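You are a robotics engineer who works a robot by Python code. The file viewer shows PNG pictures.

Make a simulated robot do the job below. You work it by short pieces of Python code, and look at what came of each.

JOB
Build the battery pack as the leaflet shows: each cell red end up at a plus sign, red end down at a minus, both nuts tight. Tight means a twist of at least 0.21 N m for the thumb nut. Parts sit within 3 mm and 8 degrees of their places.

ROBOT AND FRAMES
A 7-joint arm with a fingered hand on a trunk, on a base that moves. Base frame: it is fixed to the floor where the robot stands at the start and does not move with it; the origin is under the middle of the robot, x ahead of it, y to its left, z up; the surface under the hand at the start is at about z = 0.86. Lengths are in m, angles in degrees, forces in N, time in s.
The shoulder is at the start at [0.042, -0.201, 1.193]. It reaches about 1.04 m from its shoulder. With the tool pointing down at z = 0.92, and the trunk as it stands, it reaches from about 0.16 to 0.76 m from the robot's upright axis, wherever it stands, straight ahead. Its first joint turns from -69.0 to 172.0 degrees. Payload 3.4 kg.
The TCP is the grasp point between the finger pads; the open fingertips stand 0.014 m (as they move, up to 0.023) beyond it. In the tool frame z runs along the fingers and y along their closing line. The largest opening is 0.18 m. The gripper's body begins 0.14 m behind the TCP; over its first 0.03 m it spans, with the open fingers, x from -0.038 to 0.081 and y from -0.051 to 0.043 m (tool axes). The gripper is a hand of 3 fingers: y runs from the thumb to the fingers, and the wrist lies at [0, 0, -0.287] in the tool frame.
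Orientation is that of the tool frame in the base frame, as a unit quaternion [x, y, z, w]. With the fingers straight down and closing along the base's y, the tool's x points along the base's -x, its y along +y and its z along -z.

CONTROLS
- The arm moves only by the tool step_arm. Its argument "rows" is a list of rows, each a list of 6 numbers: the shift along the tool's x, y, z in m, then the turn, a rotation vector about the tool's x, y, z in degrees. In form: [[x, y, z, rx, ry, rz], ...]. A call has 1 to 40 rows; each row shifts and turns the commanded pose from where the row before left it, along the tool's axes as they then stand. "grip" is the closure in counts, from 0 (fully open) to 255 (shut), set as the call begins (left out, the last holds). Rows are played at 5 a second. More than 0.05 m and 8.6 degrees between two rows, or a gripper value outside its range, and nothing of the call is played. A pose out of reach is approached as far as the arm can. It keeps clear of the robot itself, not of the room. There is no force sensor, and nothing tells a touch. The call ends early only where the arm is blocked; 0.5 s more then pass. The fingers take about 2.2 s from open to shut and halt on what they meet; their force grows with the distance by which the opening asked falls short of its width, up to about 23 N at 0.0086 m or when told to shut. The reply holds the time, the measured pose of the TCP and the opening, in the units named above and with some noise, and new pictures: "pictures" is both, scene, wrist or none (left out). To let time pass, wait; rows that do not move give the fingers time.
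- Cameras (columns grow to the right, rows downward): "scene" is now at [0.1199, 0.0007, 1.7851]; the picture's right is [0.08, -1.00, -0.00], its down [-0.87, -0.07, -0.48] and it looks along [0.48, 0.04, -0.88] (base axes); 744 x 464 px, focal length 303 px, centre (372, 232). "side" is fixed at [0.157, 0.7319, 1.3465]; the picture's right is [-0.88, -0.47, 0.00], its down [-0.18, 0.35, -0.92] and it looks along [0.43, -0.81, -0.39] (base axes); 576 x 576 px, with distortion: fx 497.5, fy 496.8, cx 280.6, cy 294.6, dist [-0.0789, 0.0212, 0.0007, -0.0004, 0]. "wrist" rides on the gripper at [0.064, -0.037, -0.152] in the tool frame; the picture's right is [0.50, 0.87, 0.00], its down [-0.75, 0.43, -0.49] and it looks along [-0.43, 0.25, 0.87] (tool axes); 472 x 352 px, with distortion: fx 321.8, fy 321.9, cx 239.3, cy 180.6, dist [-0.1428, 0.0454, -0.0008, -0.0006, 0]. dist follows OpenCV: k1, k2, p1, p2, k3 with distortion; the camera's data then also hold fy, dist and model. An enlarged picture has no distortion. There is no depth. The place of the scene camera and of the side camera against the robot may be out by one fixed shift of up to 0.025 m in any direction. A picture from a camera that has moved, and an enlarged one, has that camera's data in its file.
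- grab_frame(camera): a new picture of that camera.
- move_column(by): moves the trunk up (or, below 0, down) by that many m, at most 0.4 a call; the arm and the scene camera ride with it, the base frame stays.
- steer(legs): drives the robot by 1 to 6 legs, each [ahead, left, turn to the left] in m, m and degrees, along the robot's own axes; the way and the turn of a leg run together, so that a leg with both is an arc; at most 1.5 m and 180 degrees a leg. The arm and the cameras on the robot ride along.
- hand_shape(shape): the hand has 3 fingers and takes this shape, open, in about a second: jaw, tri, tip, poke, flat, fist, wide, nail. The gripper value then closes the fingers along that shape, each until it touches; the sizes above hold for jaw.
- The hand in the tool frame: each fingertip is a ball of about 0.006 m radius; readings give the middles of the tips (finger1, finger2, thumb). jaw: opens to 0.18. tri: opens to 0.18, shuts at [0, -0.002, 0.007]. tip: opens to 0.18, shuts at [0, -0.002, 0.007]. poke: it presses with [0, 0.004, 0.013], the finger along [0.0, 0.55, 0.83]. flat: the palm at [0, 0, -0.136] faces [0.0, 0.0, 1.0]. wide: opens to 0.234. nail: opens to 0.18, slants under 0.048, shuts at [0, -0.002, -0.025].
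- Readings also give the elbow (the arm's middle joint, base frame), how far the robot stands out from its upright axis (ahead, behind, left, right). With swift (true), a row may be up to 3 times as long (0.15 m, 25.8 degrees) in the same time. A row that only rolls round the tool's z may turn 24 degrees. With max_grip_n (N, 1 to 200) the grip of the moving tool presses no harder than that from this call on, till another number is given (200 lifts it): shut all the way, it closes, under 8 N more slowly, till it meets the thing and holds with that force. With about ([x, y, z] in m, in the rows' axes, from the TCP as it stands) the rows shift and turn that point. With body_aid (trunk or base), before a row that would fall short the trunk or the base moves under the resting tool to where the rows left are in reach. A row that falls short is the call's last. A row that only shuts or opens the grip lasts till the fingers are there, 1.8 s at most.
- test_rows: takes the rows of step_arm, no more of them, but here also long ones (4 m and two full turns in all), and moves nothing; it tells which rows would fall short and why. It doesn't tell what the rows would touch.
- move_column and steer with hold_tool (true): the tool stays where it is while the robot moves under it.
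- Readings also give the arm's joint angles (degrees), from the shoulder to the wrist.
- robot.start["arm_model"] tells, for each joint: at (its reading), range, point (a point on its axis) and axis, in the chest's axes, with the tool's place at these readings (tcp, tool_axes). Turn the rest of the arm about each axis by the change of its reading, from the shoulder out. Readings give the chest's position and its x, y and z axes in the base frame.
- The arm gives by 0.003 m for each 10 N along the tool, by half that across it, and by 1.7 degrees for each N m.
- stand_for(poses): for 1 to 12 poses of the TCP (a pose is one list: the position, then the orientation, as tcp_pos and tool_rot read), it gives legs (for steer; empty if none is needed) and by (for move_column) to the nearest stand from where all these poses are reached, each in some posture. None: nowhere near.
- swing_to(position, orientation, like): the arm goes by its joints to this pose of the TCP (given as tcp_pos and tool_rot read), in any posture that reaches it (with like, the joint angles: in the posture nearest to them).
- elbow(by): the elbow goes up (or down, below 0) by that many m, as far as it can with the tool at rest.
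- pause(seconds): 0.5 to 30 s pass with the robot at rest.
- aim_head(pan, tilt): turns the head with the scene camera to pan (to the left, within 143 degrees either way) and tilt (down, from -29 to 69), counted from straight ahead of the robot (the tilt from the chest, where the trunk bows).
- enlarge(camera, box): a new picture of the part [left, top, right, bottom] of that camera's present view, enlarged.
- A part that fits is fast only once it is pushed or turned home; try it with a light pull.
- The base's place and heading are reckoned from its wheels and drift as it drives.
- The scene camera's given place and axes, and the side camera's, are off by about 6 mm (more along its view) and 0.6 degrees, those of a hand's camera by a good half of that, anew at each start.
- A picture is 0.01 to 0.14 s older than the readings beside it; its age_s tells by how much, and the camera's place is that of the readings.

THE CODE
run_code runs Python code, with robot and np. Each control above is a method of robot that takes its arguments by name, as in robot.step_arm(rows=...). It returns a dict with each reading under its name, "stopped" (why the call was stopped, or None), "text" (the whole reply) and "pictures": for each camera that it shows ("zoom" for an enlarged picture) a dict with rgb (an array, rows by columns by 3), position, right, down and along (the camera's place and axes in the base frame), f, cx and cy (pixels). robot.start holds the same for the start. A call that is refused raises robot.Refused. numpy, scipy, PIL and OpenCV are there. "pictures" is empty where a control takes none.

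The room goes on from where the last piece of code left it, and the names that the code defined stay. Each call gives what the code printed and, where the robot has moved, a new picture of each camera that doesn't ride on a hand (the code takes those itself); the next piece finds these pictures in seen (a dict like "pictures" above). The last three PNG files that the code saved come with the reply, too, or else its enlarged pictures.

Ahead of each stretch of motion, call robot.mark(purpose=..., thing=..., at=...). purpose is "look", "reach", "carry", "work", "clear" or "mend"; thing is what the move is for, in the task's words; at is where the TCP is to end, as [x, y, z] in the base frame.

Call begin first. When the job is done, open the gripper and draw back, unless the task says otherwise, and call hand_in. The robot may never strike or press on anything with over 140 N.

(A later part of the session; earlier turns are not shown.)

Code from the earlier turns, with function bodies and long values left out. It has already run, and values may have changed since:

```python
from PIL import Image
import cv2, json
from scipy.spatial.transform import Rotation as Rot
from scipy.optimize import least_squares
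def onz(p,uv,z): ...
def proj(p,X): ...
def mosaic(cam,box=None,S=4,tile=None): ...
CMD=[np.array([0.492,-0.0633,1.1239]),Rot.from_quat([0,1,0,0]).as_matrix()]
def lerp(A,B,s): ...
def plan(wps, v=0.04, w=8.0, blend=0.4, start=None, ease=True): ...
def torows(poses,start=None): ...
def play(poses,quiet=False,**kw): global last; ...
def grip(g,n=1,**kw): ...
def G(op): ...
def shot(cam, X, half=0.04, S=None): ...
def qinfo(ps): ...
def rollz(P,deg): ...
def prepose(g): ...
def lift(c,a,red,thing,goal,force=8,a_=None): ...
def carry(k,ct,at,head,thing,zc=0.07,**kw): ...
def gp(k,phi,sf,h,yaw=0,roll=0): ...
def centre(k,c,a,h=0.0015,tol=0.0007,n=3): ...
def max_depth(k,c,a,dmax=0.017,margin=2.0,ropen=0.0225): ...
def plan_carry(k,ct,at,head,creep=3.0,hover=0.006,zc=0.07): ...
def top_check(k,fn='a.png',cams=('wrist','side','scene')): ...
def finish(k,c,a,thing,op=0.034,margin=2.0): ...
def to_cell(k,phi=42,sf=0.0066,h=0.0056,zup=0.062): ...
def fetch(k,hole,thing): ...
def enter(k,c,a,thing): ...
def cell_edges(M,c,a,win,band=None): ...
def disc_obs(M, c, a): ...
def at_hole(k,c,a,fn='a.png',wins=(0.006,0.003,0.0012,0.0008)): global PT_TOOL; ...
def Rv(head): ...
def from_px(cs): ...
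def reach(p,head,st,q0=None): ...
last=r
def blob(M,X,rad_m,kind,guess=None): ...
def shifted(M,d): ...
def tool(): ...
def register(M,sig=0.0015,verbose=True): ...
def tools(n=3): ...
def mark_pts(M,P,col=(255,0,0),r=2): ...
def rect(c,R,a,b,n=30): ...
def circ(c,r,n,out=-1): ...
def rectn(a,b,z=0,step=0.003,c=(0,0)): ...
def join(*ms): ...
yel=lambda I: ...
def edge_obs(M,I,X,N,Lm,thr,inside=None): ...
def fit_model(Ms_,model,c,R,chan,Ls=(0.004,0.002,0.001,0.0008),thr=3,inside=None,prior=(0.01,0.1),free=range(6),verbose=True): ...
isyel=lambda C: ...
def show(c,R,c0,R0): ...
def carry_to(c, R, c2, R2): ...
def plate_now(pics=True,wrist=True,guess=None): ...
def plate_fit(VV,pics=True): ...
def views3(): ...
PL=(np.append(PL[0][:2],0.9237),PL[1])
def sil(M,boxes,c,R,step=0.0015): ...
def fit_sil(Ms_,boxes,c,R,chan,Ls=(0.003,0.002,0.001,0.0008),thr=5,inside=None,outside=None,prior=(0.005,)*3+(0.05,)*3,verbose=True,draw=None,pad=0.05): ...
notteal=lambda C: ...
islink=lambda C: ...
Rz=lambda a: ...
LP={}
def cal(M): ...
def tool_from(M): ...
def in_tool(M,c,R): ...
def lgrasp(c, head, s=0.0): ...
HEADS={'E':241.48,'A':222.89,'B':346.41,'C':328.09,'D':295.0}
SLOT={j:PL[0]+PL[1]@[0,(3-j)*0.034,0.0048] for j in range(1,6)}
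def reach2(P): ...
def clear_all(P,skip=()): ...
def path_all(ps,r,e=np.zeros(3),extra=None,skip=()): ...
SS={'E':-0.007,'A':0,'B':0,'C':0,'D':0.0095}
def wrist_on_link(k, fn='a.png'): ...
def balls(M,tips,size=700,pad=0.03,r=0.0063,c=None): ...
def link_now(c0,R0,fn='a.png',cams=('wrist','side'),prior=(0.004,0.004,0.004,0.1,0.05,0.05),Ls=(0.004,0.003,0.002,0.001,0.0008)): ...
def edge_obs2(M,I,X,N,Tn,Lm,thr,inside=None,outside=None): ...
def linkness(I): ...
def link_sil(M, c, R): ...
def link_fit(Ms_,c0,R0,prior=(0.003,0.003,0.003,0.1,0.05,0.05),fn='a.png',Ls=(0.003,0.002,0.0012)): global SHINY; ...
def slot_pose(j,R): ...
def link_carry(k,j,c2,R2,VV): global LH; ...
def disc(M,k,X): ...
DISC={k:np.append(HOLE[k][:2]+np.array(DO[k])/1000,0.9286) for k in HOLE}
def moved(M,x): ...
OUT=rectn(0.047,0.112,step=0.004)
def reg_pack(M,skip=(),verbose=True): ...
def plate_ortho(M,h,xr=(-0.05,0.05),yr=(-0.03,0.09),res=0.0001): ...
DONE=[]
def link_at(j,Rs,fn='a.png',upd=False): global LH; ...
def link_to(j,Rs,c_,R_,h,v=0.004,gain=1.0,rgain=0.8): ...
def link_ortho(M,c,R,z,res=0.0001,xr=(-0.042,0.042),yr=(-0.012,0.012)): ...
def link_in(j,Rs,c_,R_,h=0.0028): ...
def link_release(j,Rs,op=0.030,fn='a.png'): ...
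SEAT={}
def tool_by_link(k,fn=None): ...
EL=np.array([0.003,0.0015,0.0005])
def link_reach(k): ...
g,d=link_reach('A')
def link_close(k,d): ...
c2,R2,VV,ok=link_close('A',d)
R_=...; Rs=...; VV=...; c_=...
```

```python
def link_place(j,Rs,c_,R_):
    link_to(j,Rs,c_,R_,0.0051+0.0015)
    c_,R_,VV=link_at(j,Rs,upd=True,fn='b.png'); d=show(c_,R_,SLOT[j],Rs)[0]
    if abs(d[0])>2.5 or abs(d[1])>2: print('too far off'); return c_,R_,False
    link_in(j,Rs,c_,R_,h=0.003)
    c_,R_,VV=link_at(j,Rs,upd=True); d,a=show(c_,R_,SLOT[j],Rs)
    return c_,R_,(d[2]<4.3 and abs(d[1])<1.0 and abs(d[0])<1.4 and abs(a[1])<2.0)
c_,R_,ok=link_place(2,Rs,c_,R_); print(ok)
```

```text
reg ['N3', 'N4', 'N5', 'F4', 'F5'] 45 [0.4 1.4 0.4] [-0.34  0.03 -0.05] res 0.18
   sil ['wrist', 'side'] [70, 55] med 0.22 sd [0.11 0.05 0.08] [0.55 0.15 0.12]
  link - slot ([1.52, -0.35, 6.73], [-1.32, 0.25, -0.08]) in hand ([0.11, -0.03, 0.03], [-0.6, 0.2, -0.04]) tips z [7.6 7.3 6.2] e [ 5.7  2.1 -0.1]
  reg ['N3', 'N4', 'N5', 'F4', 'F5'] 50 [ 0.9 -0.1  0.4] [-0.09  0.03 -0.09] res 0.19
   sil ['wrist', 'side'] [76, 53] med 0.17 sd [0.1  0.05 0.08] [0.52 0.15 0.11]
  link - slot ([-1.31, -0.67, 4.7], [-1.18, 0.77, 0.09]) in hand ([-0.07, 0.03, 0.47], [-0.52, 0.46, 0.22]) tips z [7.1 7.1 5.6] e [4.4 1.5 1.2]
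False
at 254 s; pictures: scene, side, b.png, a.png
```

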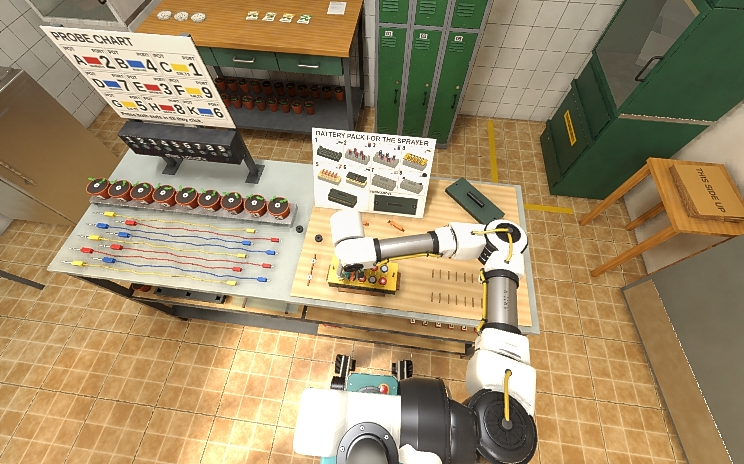

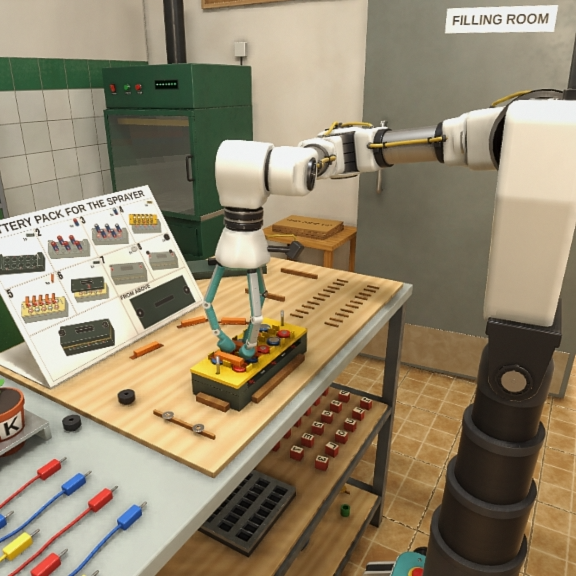

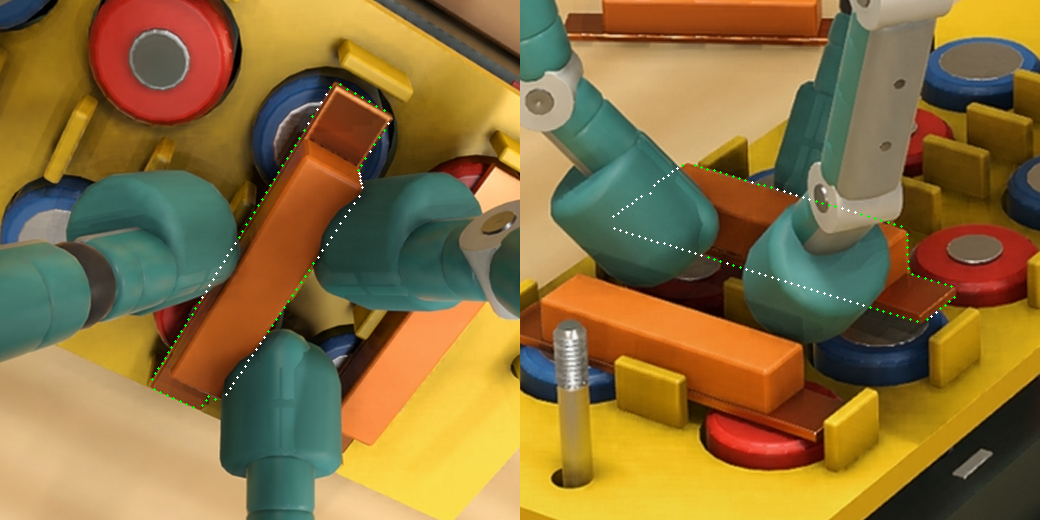

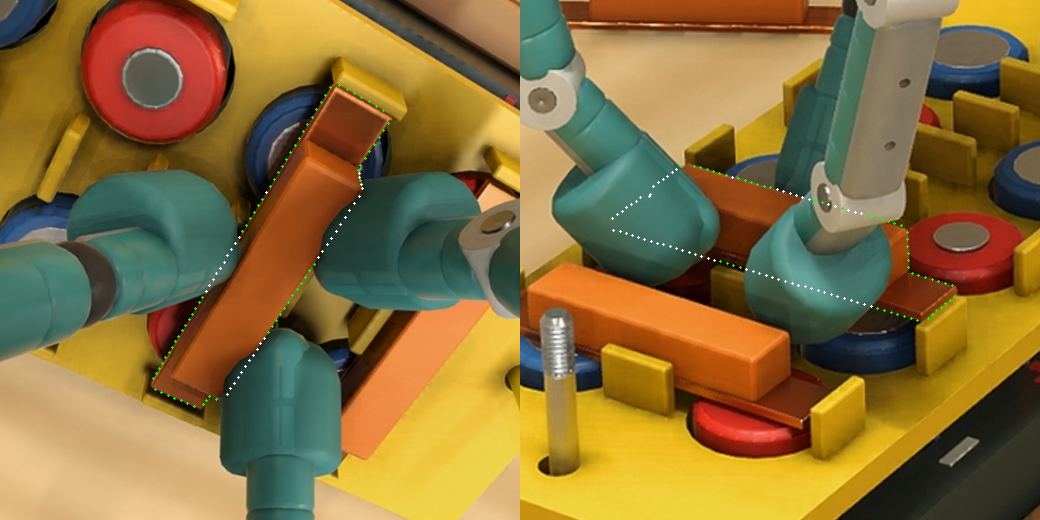

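```python
P=(CMD[0]+PL[1]@[0.0014,0.0006,0],CMD[1]); play([P,P],quiet=True)
c_,R_,VV=link_at(2,Rs,upd=True)
```

```text
reg ['N3', 'N4', 'N5', 'F4', 'F5'] 50 [ 0.8 -0.3  0.1] [-0.08  0.01 -0.06] res 0.17
   sil ['wrist', 'side'] [77, 52] med 0.25 sd [0.11 0.05 0.08] [0.53 0.16 0.11]
  link - slot ([-0.84, -0.31, 3.42], [-0.51, 2.03, 0.09]) in hand ([-0.32, 0.12, -0.03], [0.68, 1.17, 0.02]) tips z [6.8 7.2 5.8] e [ 3.8  1.2 -0.1]
at 255 s; pictures: scene, side, a.png
```

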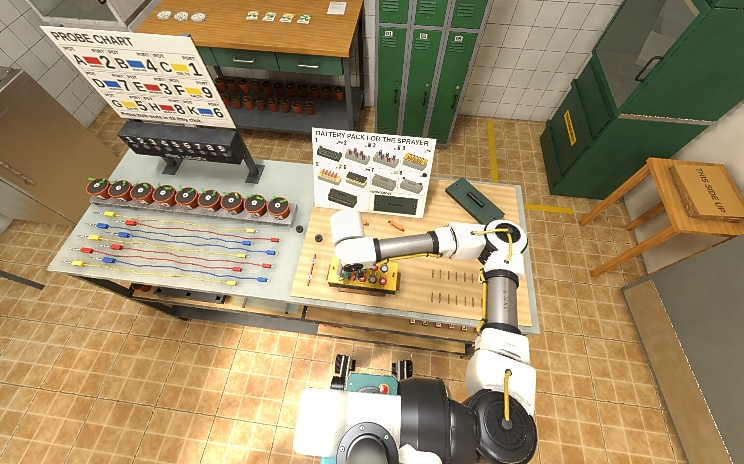

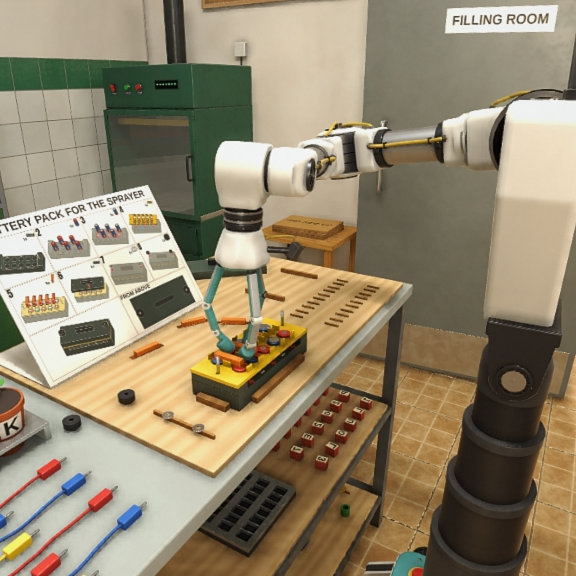

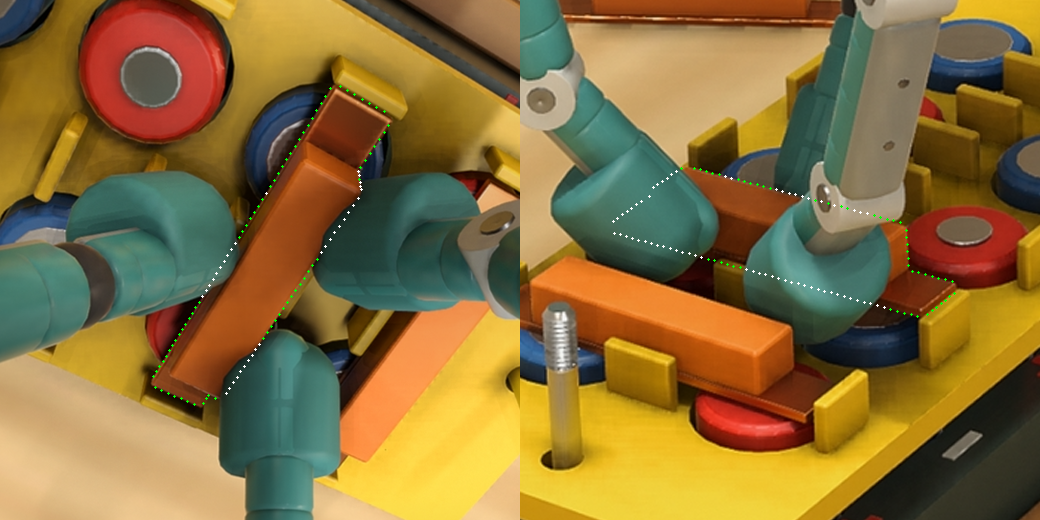

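```python
P=(CMD[0]+PL[1]@[0.0013,0.0002,0],CMD[1]); play([P,P],quiet=True)
c_,R_,VV=link_at(2,Rs,upd=True,fn='b.png'); d,a=show(c_,R_,SLOT[2],Rs)
if d[0]>-0.4 and d[2]<4.0: SEAT[2]=link_release(2,Rs)
```

```text
reg ['N3', 'N4', 'N5', 'F4', 'F5'] 49 [-1.   0.2 -0.5] [-0.12  0.03 -0.06] res 0.16
   sil ['wrist', 'side'] [78, 51] med 0.23 sd [0.11 0.05 0.08] [0.51 0.15 0.11]
  link - slot ([0.28, -0.29, 2.91], [-0.3, 1.29, 0.1]) in hand ([0.17, 0.0, -0.22], [0.15, -0.72, 0.01]) tips z [7.1 7.2 6. ] e [ 3.5  1.  -0.4]
  reg ['N3', 'N4', 'N5', 'F4', 'F5'] 47 [-0.8  0.1 -0.4] [-0.1   0.04 -0.05] res 0.17
   sil ['wrist', 'side'] [103, 45] med 0.39 sd [0.1  0.07 0.09] [0.56 0.19 0.15]
seated ([0.06, 0.06, 0.13], [0.28, 0.95, 0.74])
at 256 s; pictures: scene, side, b.png, a.png
```

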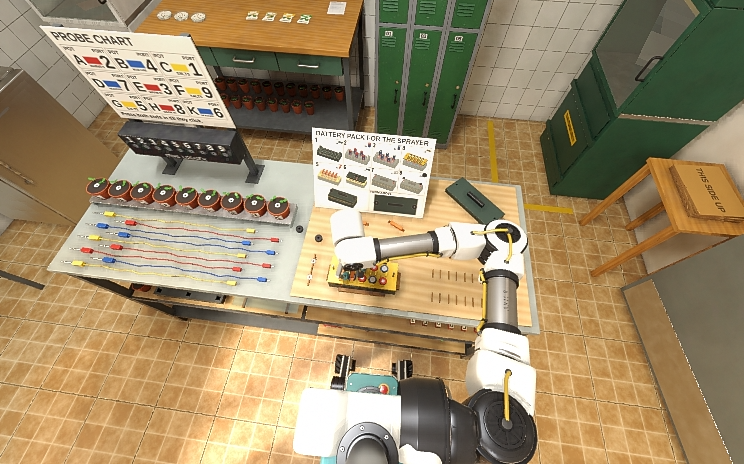

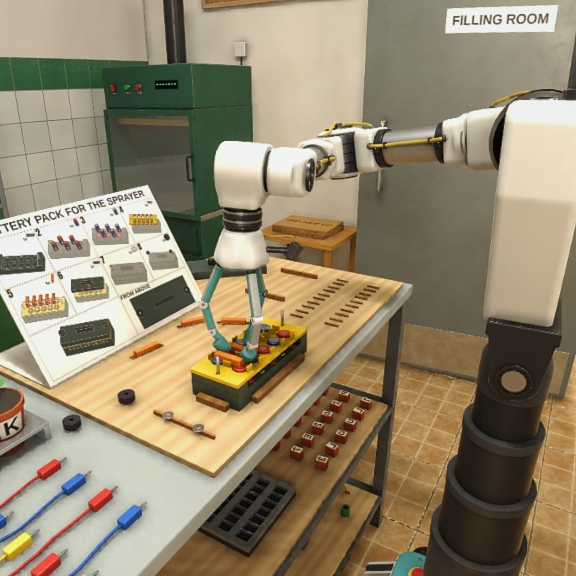

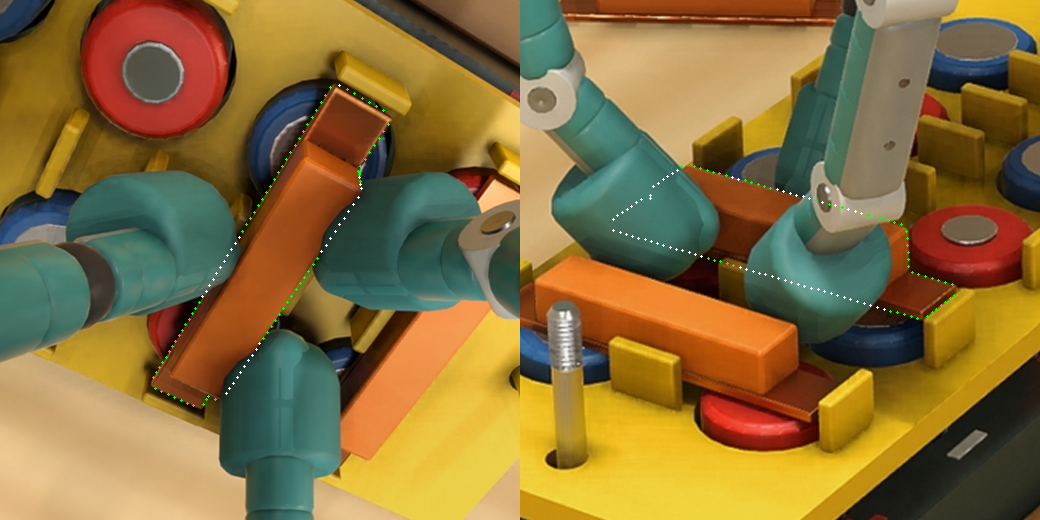

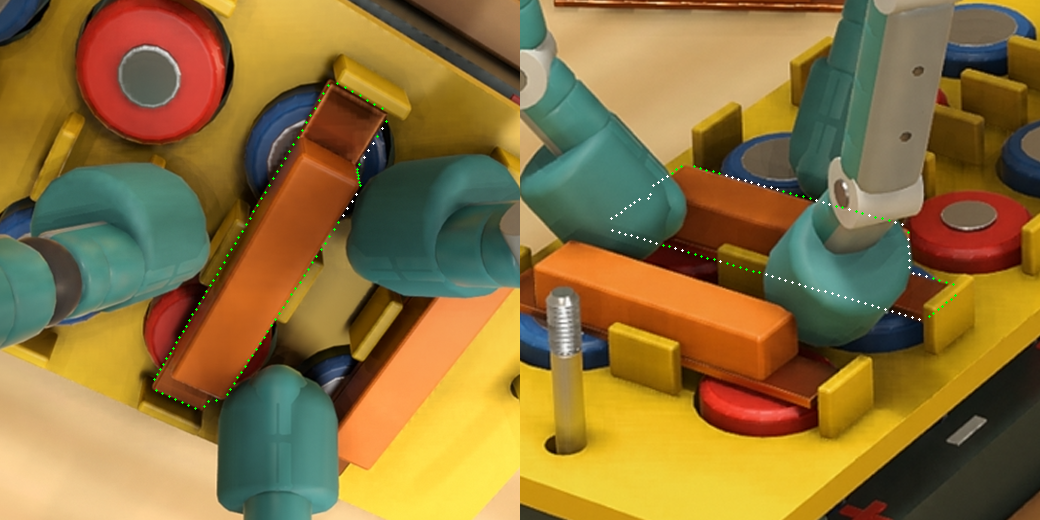

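```python
DONE.append(2)
g,d=link_reach('B')
c2,R2,VV,ok=link_close('B',d); print(ok)
if ok:
    EH=np.array([0.0035,0.0015,0.0])
    Rs=link_carry('B',3,c2,R2,VV); c_,R_,VV=link_at(3,Rs,upd=True)
```

```text
{'pack': 8.1, 'board': 17.5, 'linkB': 7.8} {'rows': 15, 'elbow': np.float64(121.0), 'q6': np.float64(-92.0), 'q7': np.float64(-99.0), 'ikerr': np.float64(0.0)}
t 259.6 rows 15 tcp [0.7563 0.1119 0.9038] err mm [-0.6  3.6  0.3] deg [ 0.66  0.08 -0.22] open 0.0278 q [83.1, 4.7, -91.7, 72.5, 83.1, -85.0, -98.0]
   sil ['wrist'] [109] med 0.26 sd [0.06 0.22 0.38] [0.11 0.11 0.13]
  link seen - known [0.67, -1.03, -1.56] [-0.03, 0.11, 0.16]
tool - grasp [-0.4  1.  15.7] [ 0.5  0.  -0.1]
   sil ['wrist'] [112] med 0.24 sd [0.06 0.17 0.32] [0.11 0.11 0.12]
  link seen - known [-0.17, -0.97, -0.75] [0.0, 0.07, 0.01]
tool - grasp [-1.3 -0.3 -0.1]
t 261.9 rows 2 tcp [0.7575 0.1108 0.8892] err mm [-0.8  3.3  1.4] deg [ 0.66  0.08 -0.22] open 0.0168 q [81.8, 4.5, -92.2, 71.8, 82.1, -84.0, -98.4]
[[0.013, 0.0077, 0.0087], [-0.0128, 0.0082, 0.0083], [0.0, -0.0159, 0.0067]]
   sil ['wrist'] [81] med 0.35 sd [0.07 0.15 0.24] [0.48 0.28 0.17]
([0.27, -1.89, 0.41], [-0.82, 0.68, -0.68])
[[-13.5  12.    5.5]
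 [ 12.3  12.7   6.4]
 [ -0.3 -11.5   7.4]]
True
in hand [-0.3 -4.5 14.3] e [3.  1.9 1. ]
lean 1.5
{'pack': -3.4, 'board': 3.2, 'leaflet': 19.4} {'rows': 15, 'elbow': np.float64(125.0), 'q6': np.float64(-91.0), 'q7': np.float64(15.0), 'ikerr': np.float64(0.0)}
t 265.4 rows 15 tcp [0.5392 0.077  0.9543] err mm [-2.   1.1  0.4] deg [ 0.11  0.01 -0.01] open 0.0163 q [82.2, 21.4, -88.6, 124.0, 81.2, -92.5, 14.9]
  reg ['N4', 'N5', 'F5'] 54 [0.7 0.4 0.1] [-0.07  0.01 -0.04] res 0.14
   sil ['wrist', 'side'] [76, 44] med 0.23 sd [0.12 0.05 0.08] [0.52 0.16 0.12]
  link - slot ([-0.34, -0.58, 10.6], [-1.0, -0.04, 1.45]) in hand ([-0.11, 0.21, 0.23], [-1.02, -0.61, 1.31]) tips z [6.8 7.5 7.4] e [ 3.4  0.7 -0.7]
at 265 s; pictures: scene, side, b.png, a.png
```

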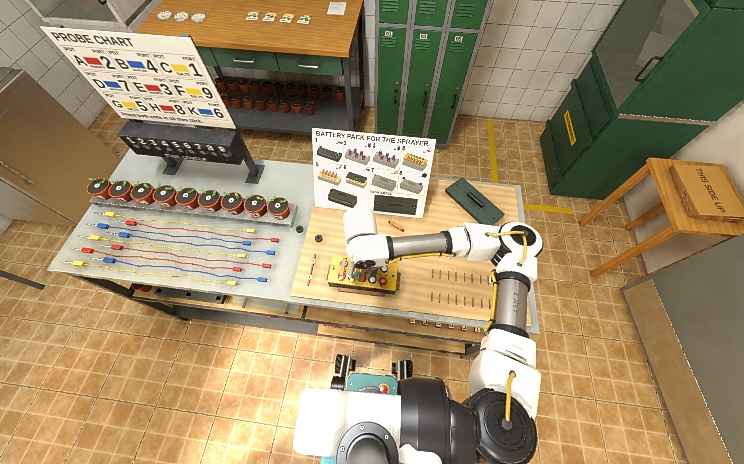

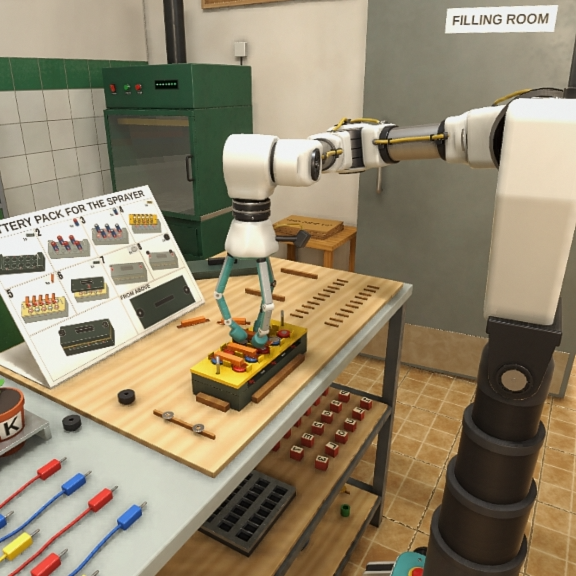

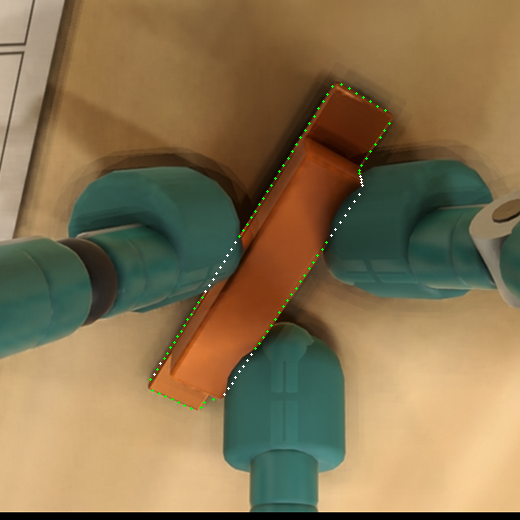

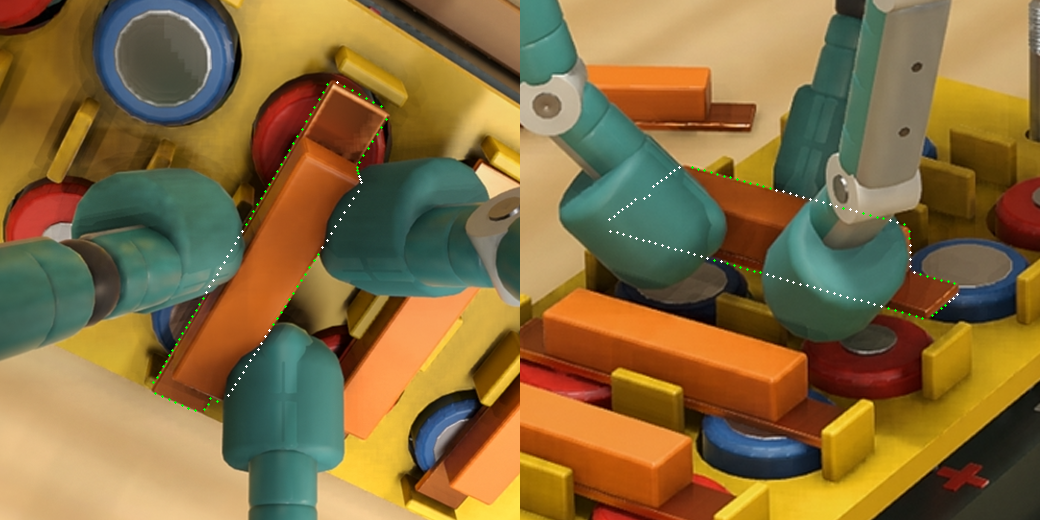

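```python
def link_in(j,Rs,c_,R_,h=0.003,gain=0.7):
    Rg=Rot.from_rotvec(Rot.from_matrix(Rs@R_.T).as_rotvec()*0.5).as_matrix()@R_
    t=c_[:2]+(SLOT[j][:2]-c_[:2])*gain
    A=carry_to(c_,R_,np.append(t,c_[2]-0.0002),Rg); B=carry_to(c_,R_,np.append(t,SLOT[j][2]+h),Rg)
    play([A,lerp(A,B,0.3),lerp(A,B,0.65),B],quiet=True)
def link_place(j,Rs,c_,R_):
    link_to(j,Rs,c_,R_,0.0051+0.0015)
    c_,R_,VV=link_at(j,Rs,upd=True,fn=None); d=show(c_,R_,SLOT[j],Rs)[0]
    if abs(d[0])>2.5 or abs(d[1])>2: print('too far off'); return c_,R_,False
    link_in(j,Rs,c_,R_,h=0.0028)
    c_,R_,VV=link_at(j,Rs,upd=True,fn='b.png'); d,a=show(c_,R_,SLOT[j],Rs)
    top=d[2]+36.5*abs(np.radians(a[1]))
    return c_,R_,(top<4.4 and abs(d[1])<1.0 and abs(d[0])<1.3)
c_,R_,ok=link_place(3,Rs,c_,R_); print(ok)
if ok: SEAT[3]=link_release(3,Rs)
```

```text
reg ['N4', 'N5', 'F5'] 56 [-0.   0.4 -0.2] [-0.13 -0.    0.02] res 0.12
   sil ['wrist', 'side'] [75, 44] med 0.21 sd [0.11 0.05 0.08] [0.54 0.17 0.12]
  link - slot ([-0.59, 1.23, 7.53], [0.68, 1.54, -0.83]) in hand ([0.09, -0.01, 0.36], [0.72, 1.4, -1.43]) tips z [7.1 7.3 7.1] e [ 2.8  1.9 -0.1]
  reg ['N4', 'N5', 'F5'] 54 [-0.1  1.7 -0.1] [-0.08 -0.   -0.01] res 0.11
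   sil ['wrist', 'side'] [75, 48] med 0.25 sd [0.1  0.05 0.08] [0.59 0.19 0.12]
  link - slot ([1.29, 0.58, 2.61], [-0.16, -0.98, -0.45]) in hand ([0.73, -0.04, -0.09], [-0.59, -1.57, 0.39]) tips z [6.8 7.7 7.1] e [ 3.5  2.1 -0.2]
True
  reg ['N4', 'N5', 'F5'] 59 [ 0.1  1.6 -0.2] [-0.06  0.01 -0.03] res 0.12
   sil ['wrist', 'side'] [103, 53] med 0.25 sd [0.09 0.06 0.07] [0.5  0.16 0.12]
seated ([0.23, 0.15, -0.19], [-0.58, 0.54, 1.14])
at 268 s; pictures: scene, side, b.png, a.png
```

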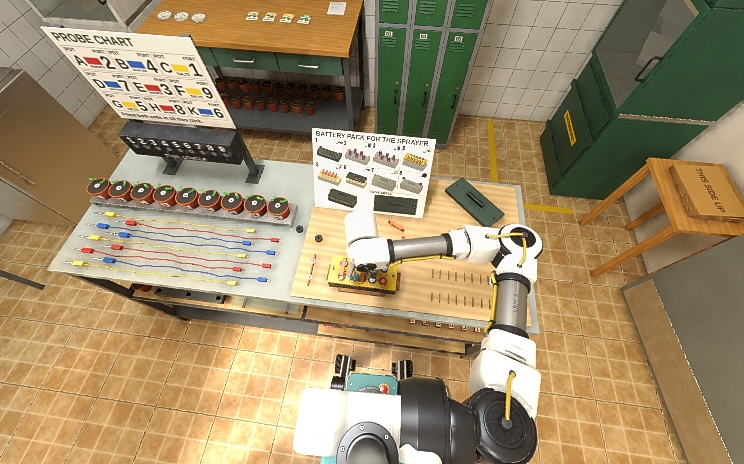

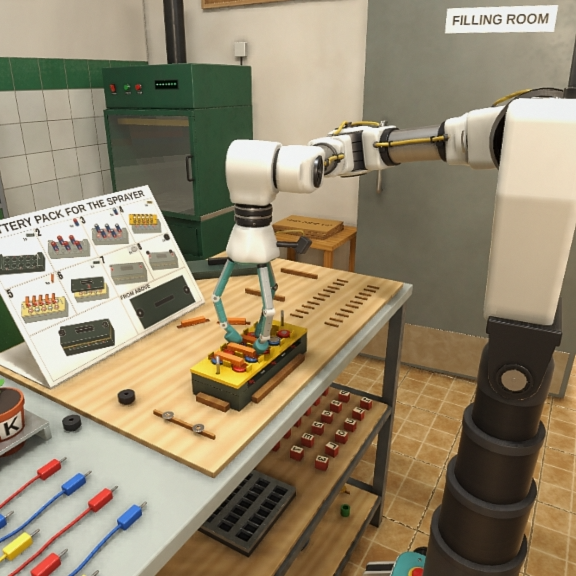

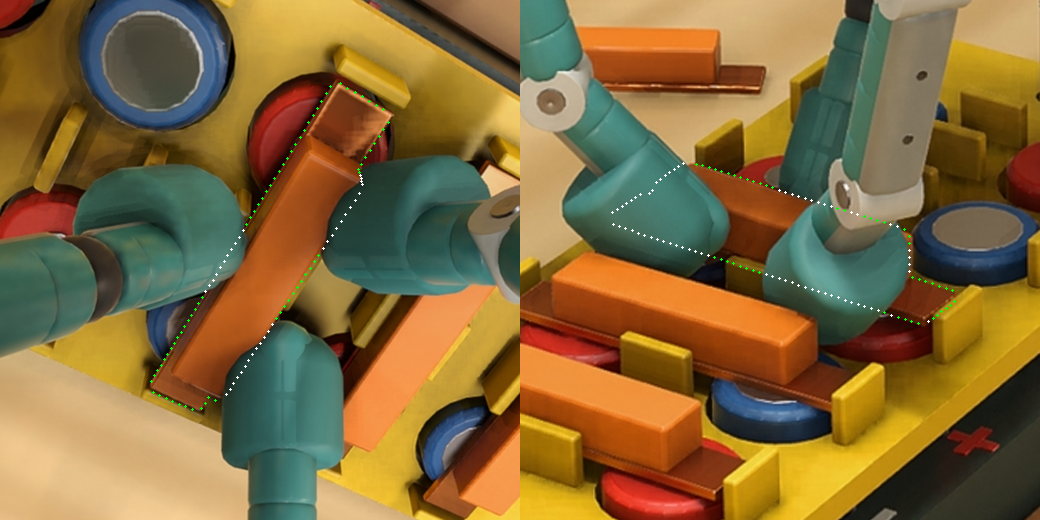

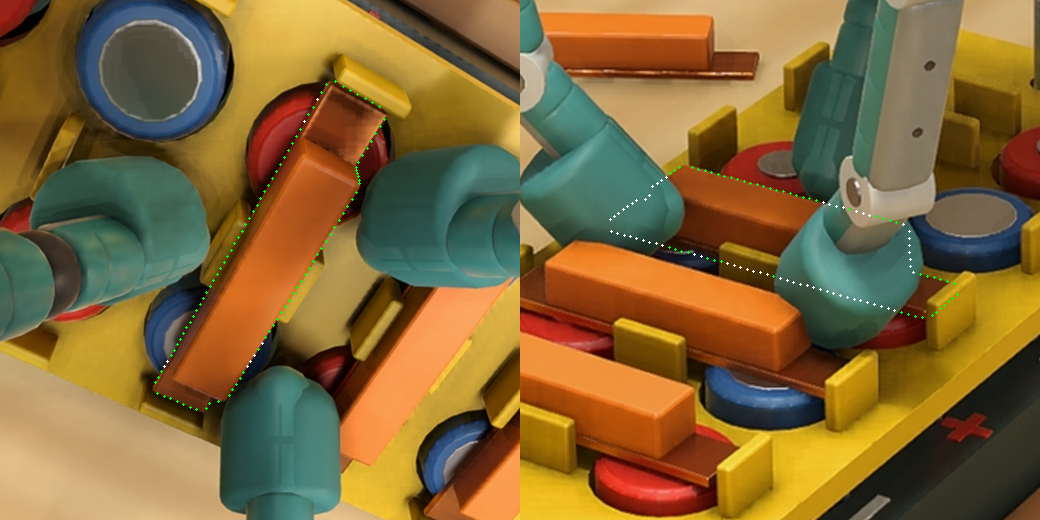

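```python
DONE.append(3)
def rect_t(cx,cy,a,b,z,step=0.002):
    P=[];N=[];Tn=[]
    for s in (1,-1):
        for t in (np.arange(-b+0.001,b-0.0009,step) if b>0.002 else [0]): P.append([cx+s*a,cy+t,z]);N.append([s,0,0]);Tn.append([0,1,0])
        for t in (np.arange(-a+0.001,a-0.0009,step) if a>0.002 else [0]): P.append([cx+t,cy+s*b,z]);N.append([0,s,0]);Tn.append([1,0,0])
    return np.array(P,float),np.array(N,float),np.array(Tn,float)
STOPS=[rect_t(s*0.0387,j*0.034,0.0011,0.0066,0.0098) for s in (1,-1) for j in range(-2,3)]+[rect_t(0,j*0.034+s*0.0079,0.007,0.0011,0.0098) for s in (1,-1) for j in range(-2,3)]+[rect_t(0,0,0.047,0.112,0,0.004)]
STOPS=[np.vstack([m[i] for m in STOPS]) for i in range(3)]
def reg_pack(M,skip=(),verbose=True):
    obs=[]
    for k in DISC:
        if k in skip: continue
        try: o=disc(M,k,DISC[k])
        except Exception: o=None
        if o is not None: obs.append((k,o[0]))
    I=cv2.GaussianBlur(yel(M['rgb'].astype(np.float32)),(0,0),0.9); X=PL[0]+OUT[0]@PL[1].T; N=OUT[1]@PL[1].T
    keep=((M['position']-X)*N).sum(1)<0.03; X,N=X[keep],N[keep]
    X2,N2,T2=PL[0]+STOPS[0]@PL[1].T,STOPS[1]@PL[1].T,STOPS[2]@PL[1].T; k2=((M['position']-X2)*N2).sum(1)<0; X2,N2,T2=X2[k2],N2[k2],T2[k2]
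    I2=cv2.GaussianBlur(M['rgb'].astype(np.float32),(0,0),0.9)
    x=np.zeros(6); pr=np.array([0.002]*3+[np.radians(0.12)]*3)
    for it,Lm in enumerate((0.003,0.0015,0.001,0.0008)):
        q=moved(M,x); E,n,ok,ppm=edge_obs(q,I,X,N,Lm,3,isyel); E2,n2,ok2,ppm2=edge_obs2(q,I2,X2,N2,T2,Lm,3,isyel,notteal)
        def res(x):
            q=moved(M,x); r=[(proj(q,DISC[k])[0]-uv)/(0.0002*M['f']/np.linalg.norm(DISC[k]-M['position'])) for k,uv in obs]
            for X_,E_,n_,ok_,p_ in ((X,E,n,ok,ppm),(X2,E2,n2,ok2&(it>0),ppm2)):
                if ok_.any(): e=((proj(q,X_[ok_])-E_[ok_])*n_[ok_]).sum(1)/(p_[ok_]*max(0.0002,Lm*0.2)); r.append(np.sign(e)*np.sqrt(np.log1p(e**2))*0.35)
            return np.concatenate(r+[x/pr])
        s=least_squares(res,x,loss='soft_l1',x_scale=1e-3); x=s.x
    if verbose: print('  reg',[k for k,_ in obs],int(ok.sum()),int(ok2.sum()),np.round(x[:3]*1000,1),np.round(np.degrees(x[3:]),2),'res',np.round(np.abs(s.fun[:2*len(obs)]).max()*0.2,2) if obs else None)
    return moved(M,x)
M0=cal(mosaic('wrist',None,3))
qa=reg_pack(M0,skip=['N1','N2','N3','F1','F2','F3']); qb=reg_pack(M0,skip=list(DISC))
print('tool difference with / without discs',np.round((tool_from(qa)[0]-tool_from(qb)[0])*1000,2))
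g,d=link_reach('C')
c2,R2,VV,ok=link_close('C',d); print(ok)
if ok:
    Rs=link_carry('C',4,c2,R2,VV); c_,R_,VV=link_at(4,Rs,upd=True)
```

```text
reg ['N4', 'N5', 'F5'] 76 160 [-0.   1.5 -0.2] [-0.05 -0.02  0.  ] res 0.18
  reg [] 79 171 [-0.4  0.9  0.1] [-0.07 -0.03 -0.03] res None
tool difference with / without discs [ 0.34  0.64 -0.35]
{'pack': 8.1, 'board': 17.0, 'linkC': 7.8} {'rows': 13, 'elbow': np.float64(124.0), 'q6': np.float64(-93.0), 'q7': np.float64(-84.0), 'ikerr': np.float64(0.0)}
t 271.1 rows 13 tcp [ 0.7512 -0.0285  0.9035] err mm [-0.2  1.7  0.5] deg [0.5  0.28 0.06] open 0.0318 q [81.8, 23.5, -90.4, 88.0, 81.9, -85.5, -83.3]
   sil ['wrist'] [109] med 0.28 sd [0.08 0.21 0.39] [0.11 0.11 0.13]
  link seen - known [1.89, -1.4, -1.19] [-0.06, 0.09, -0.15]
tool - grasp [-1.1  0.2 14.9] [ 0.4  0.3 -0. ]
   sil ['wrist'] [110] med 0.24 sd [0.08 0.22 0.36] [0.11 0.11 0.13]
  link seen - known [0.13, -1.08, -1.61] [-0.03, 0.13, -0.06]
tool - grasp [ 0.3  1.6 -0.3]
t 273.2 rows 2 tcp [ 0.7518 -0.0283  0.8882] err mm [-0.4  3.3 -0.1] deg [ 0.46  0.12 -0.09] open 0.0177 q [80.6, 23.0, -90.8, 87.0, 80.8, -84.4, -83.6]
[[0.0118, 0.0073, 0.0069], [-0.0115, 0.007, 0.0073], [0.0, -0.0145, 0.0067]]
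   sil ['wrist'] [78] med 0.22 sd [0.09 0.16 0.24] [0.53 0.26 0.15]
([-1.12, 0.38, 0.03], [-0.25, 0.33, 0.07])
[[-10.6  11.1   7.6]
 [ 12.7  10.9   7.5]
 [  1.2 -10.7   7.7]]
True
in hand [ 1.2 -3.9 14.5] e [ 2.   3.  -0.1]
lean 0.9
{'pack': -3.2, 'board': 3.6, 'linkD': 16.5} {'rows': 14, 'elbow': np.float64(127.0), 'q6': np.float64(-92.0), 'q7': np.float64(13.0), 'ikerr': np.float64(0.0)}
t 276.6 rows 14 tcp [0.5392 0.0439 0.9574] err mm [-1.7  2.5  3.3] deg [0.46 0.33 0.28] open 0.0168 q [83.7, 26.3, -88.8, 127.2, 83.1, -91.8, 13.9]
  reg ['N5'] 92 147 [ 0.  -0.2  0.2] [-0.04  0.02 -0.02] res 0.72
   sil ['wrist', 'side'] [75, 54] med 0.2 sd [0.09 0.05 0.07] [0.5  0.15 0.12]
  link - slot ([-1.01, -0.3, 12.29], [0.24, 0.8, -0.36]) in hand ([0.61, 0.08, -0.68], [0.25, 0.15, -0.42]) tips z [8.2 8.1 8.4] e [2.  1.2 1.9]
at 277 s; pictures: scene, side, b.png, a.png
```

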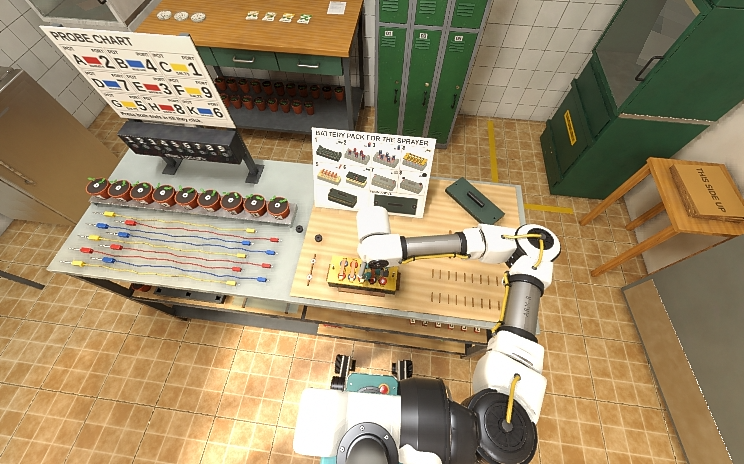

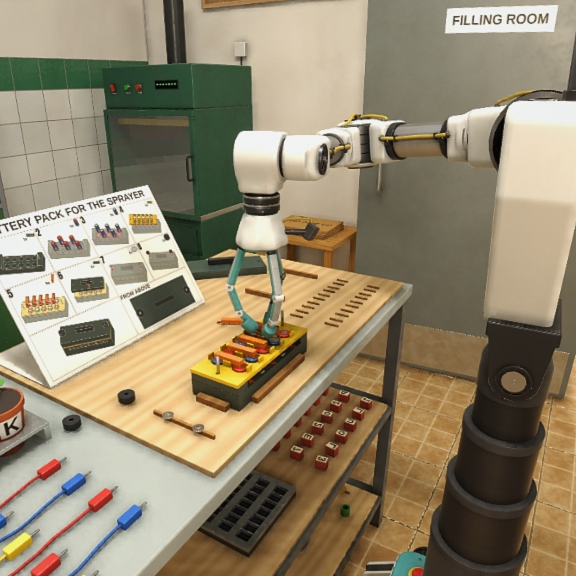

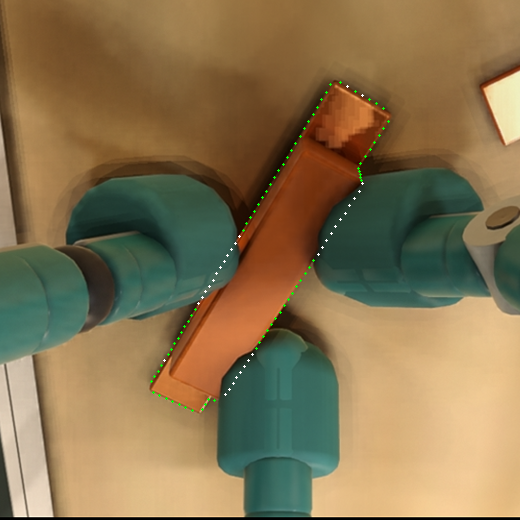

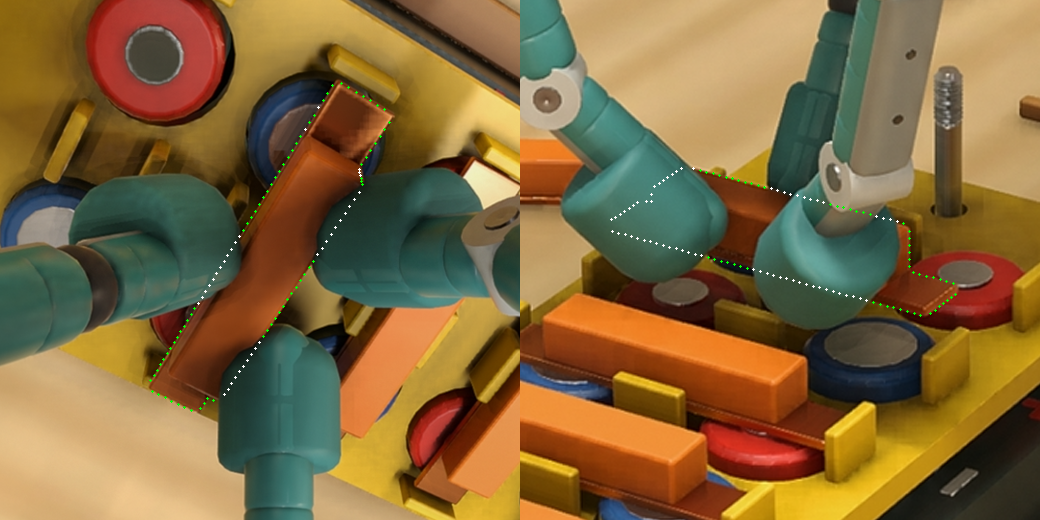

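```python
Image.fromarray(plate_ortho(VV[0],0.010,yr=(-0.115,0.03))).save('a.png')
o=disc(VV[0],'N5',DISC['N5']); print((onz(VV[0],o[0],0.9286)-DISC['N5'])*1000,o[1:])
Image.fromarray(plate_ortho(qb,0.010,yr=(-0.115,0.03))).save('b.png')
```

```text
[-0.1211 -0.7911  0.    ] (np.float64(0.00541126660676202), 0.05255951699777465)
at 277 s; pictures: a.png, b.png
```

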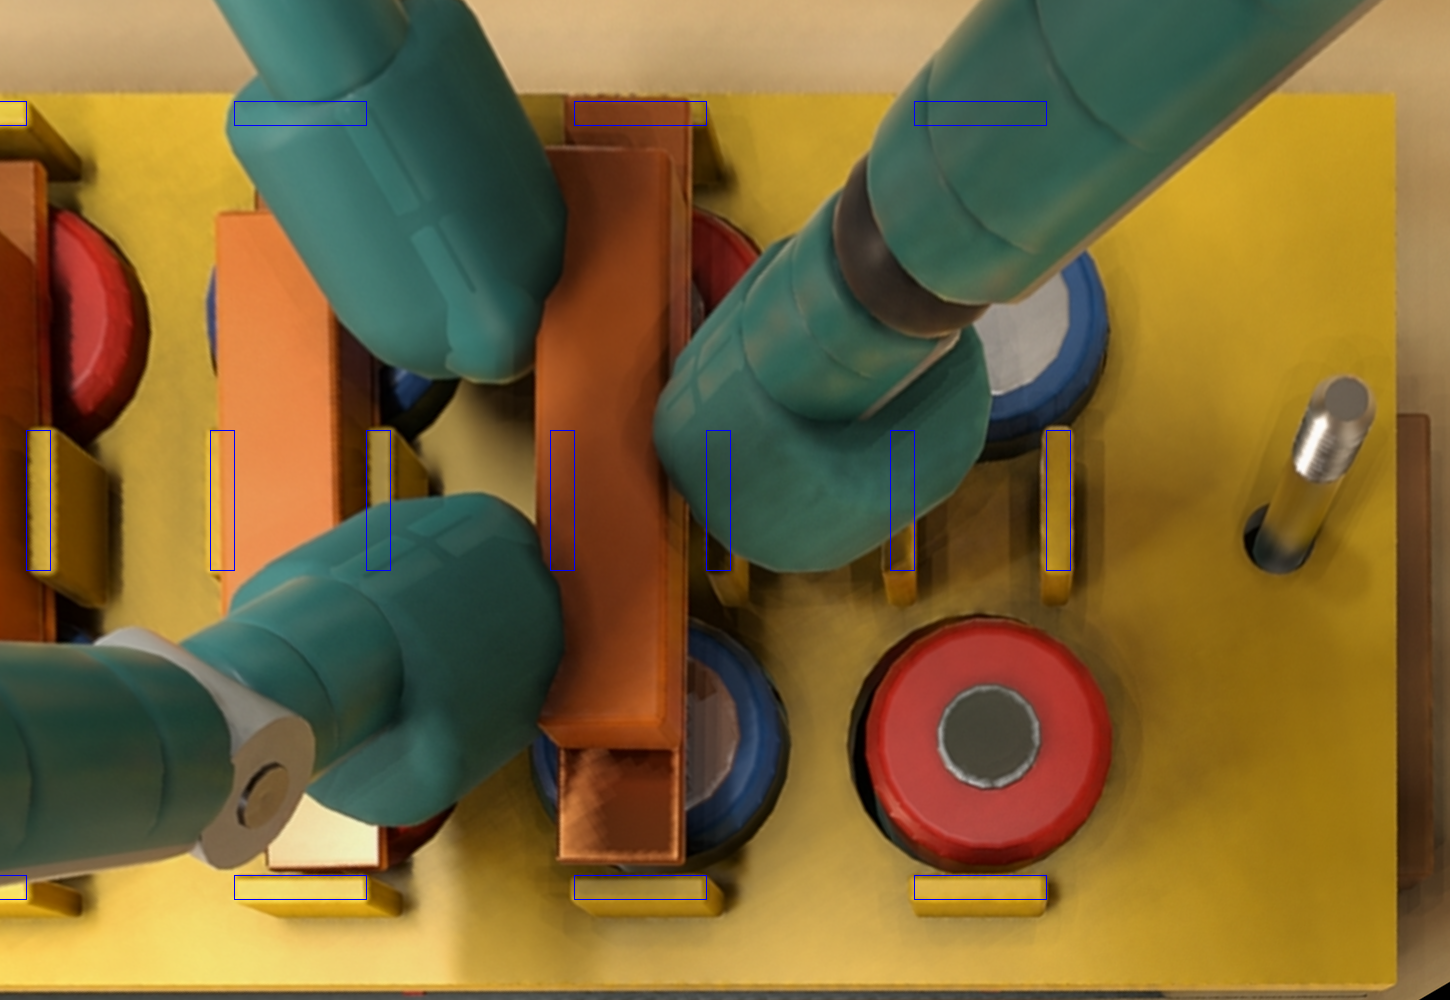

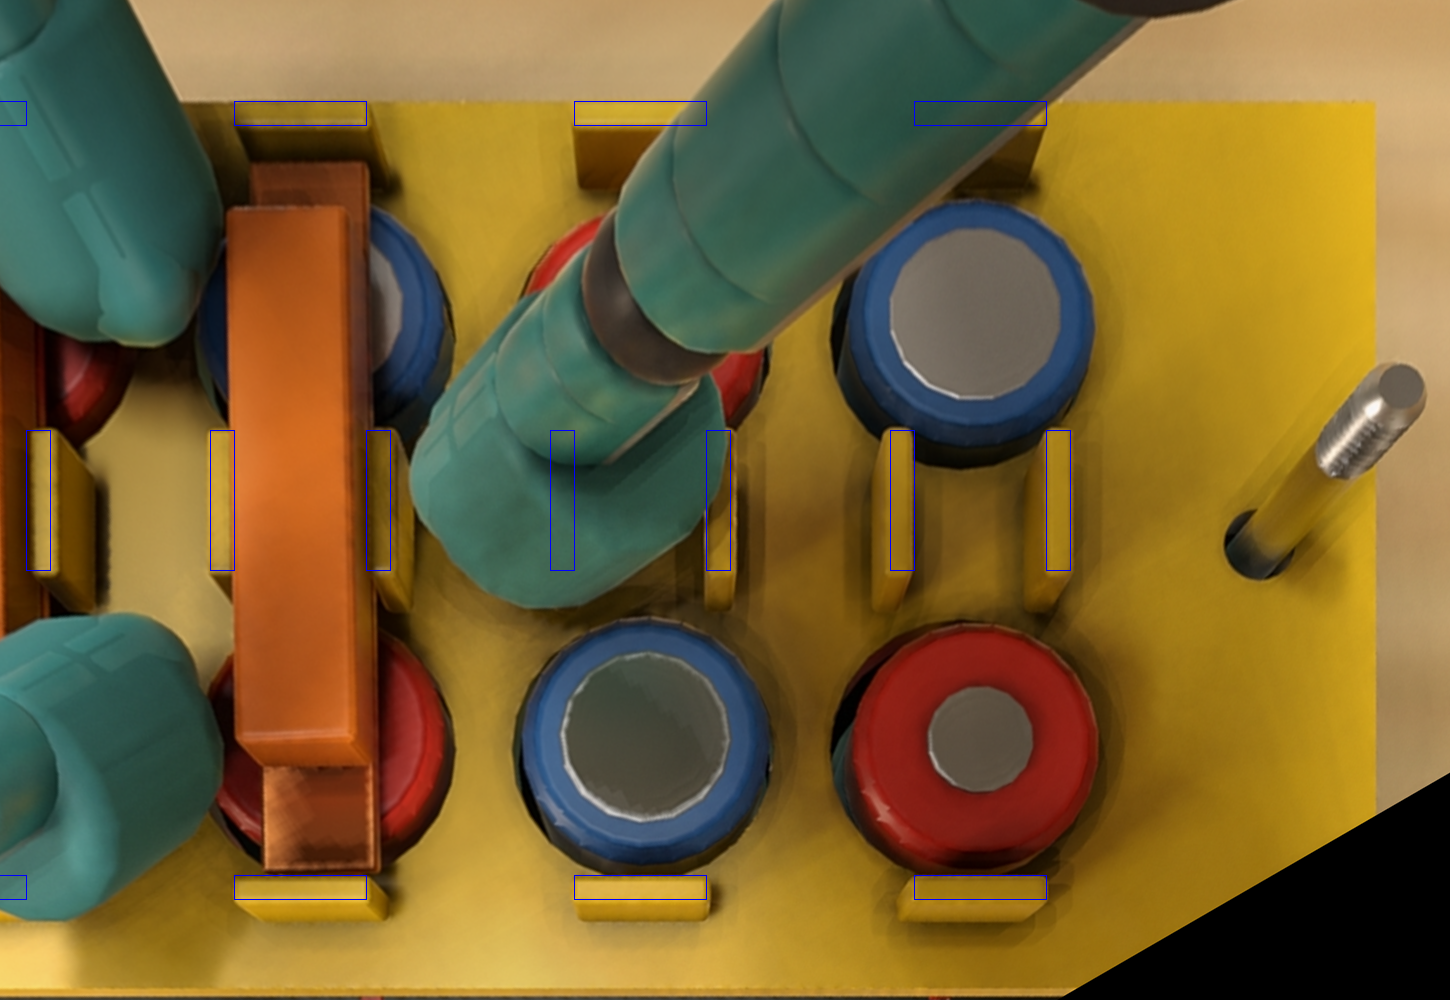

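```python
DISC0=DISC; DISC={}
c_,R_,VV=link_at(4,Rs,upd=True,fn=None)
c_,R_,ok=link_place(4,Rs,c_,R_); print(ok)
if ok: SEAT[4]=link_release(4,Rs)
```

```text
reg [] 99 146 [ 0.1 -0.5  0.1] [ 0.01  0.02 -0.01] res None
   sil ['wrist', 'side'] [73, 53] med 0.19 sd [0.09 0.05 0.07] [0.51 0.15 0.12]
  link - slot ([-0.99, -0.38, 12.15], [0.18, 0.81, -0.36]) in hand ([-0.02, 0.02, -0.04], [-0.11, 0.01, -0.02]) tips z [8.3 8.2 8.4] e [2.1 1.1 1.8]
  reg [] 115 119 [ 0.9 -0.9 -2.3] [-0.09 -0.01 -0.  ] res None
   sil ['wrist', 'side'] [74, 47] med 0.27 sd [0.1  0.05 0.09] [0.52 0.18 0.12]
  link - slot ([1.98, -0.18, 5.74], [0.42, -0.04, -0.34]) in hand ([-0.7, -0.2, 1.86], [0.51, 0.06, 0.07]) tips z [7.9 7.  6.6] e [ 4.7  1.  -0.9]
  reg [] 91 166 [ 0.3 -0.2  0.4] [ 0.01 -0.04 -0.06] res None
   sil ['wrist', 'side'] [78, 40] med 0.3 sd [0.12 0.06 0.09] [0.54 0.18 0.12]
  link - slot ([0.05, 0.58, 2.71], [-0.41, 0.29, -0.25]) in hand ([0.44, 0.14, -1.88], [-0.59, 0.19, -0.44]) tips z [8.2 9.  7.6] e [3.7 1.6 0.8]
True
  reg [] 85 166 [ 0.1 -0.3  0.2] [ 0.04 -0.06 -0.07] res None
   sil ['wrist', 'side'] [105, 39] med 0.2 sd [0.09 0.05 0.08] [0.48 0.19 0.11]
seated ([-0.02, 0.41, -0.43], [-0.42, 0.18, -0.31])
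at 280 s; pictures: scene, side, b.png, a.png
```

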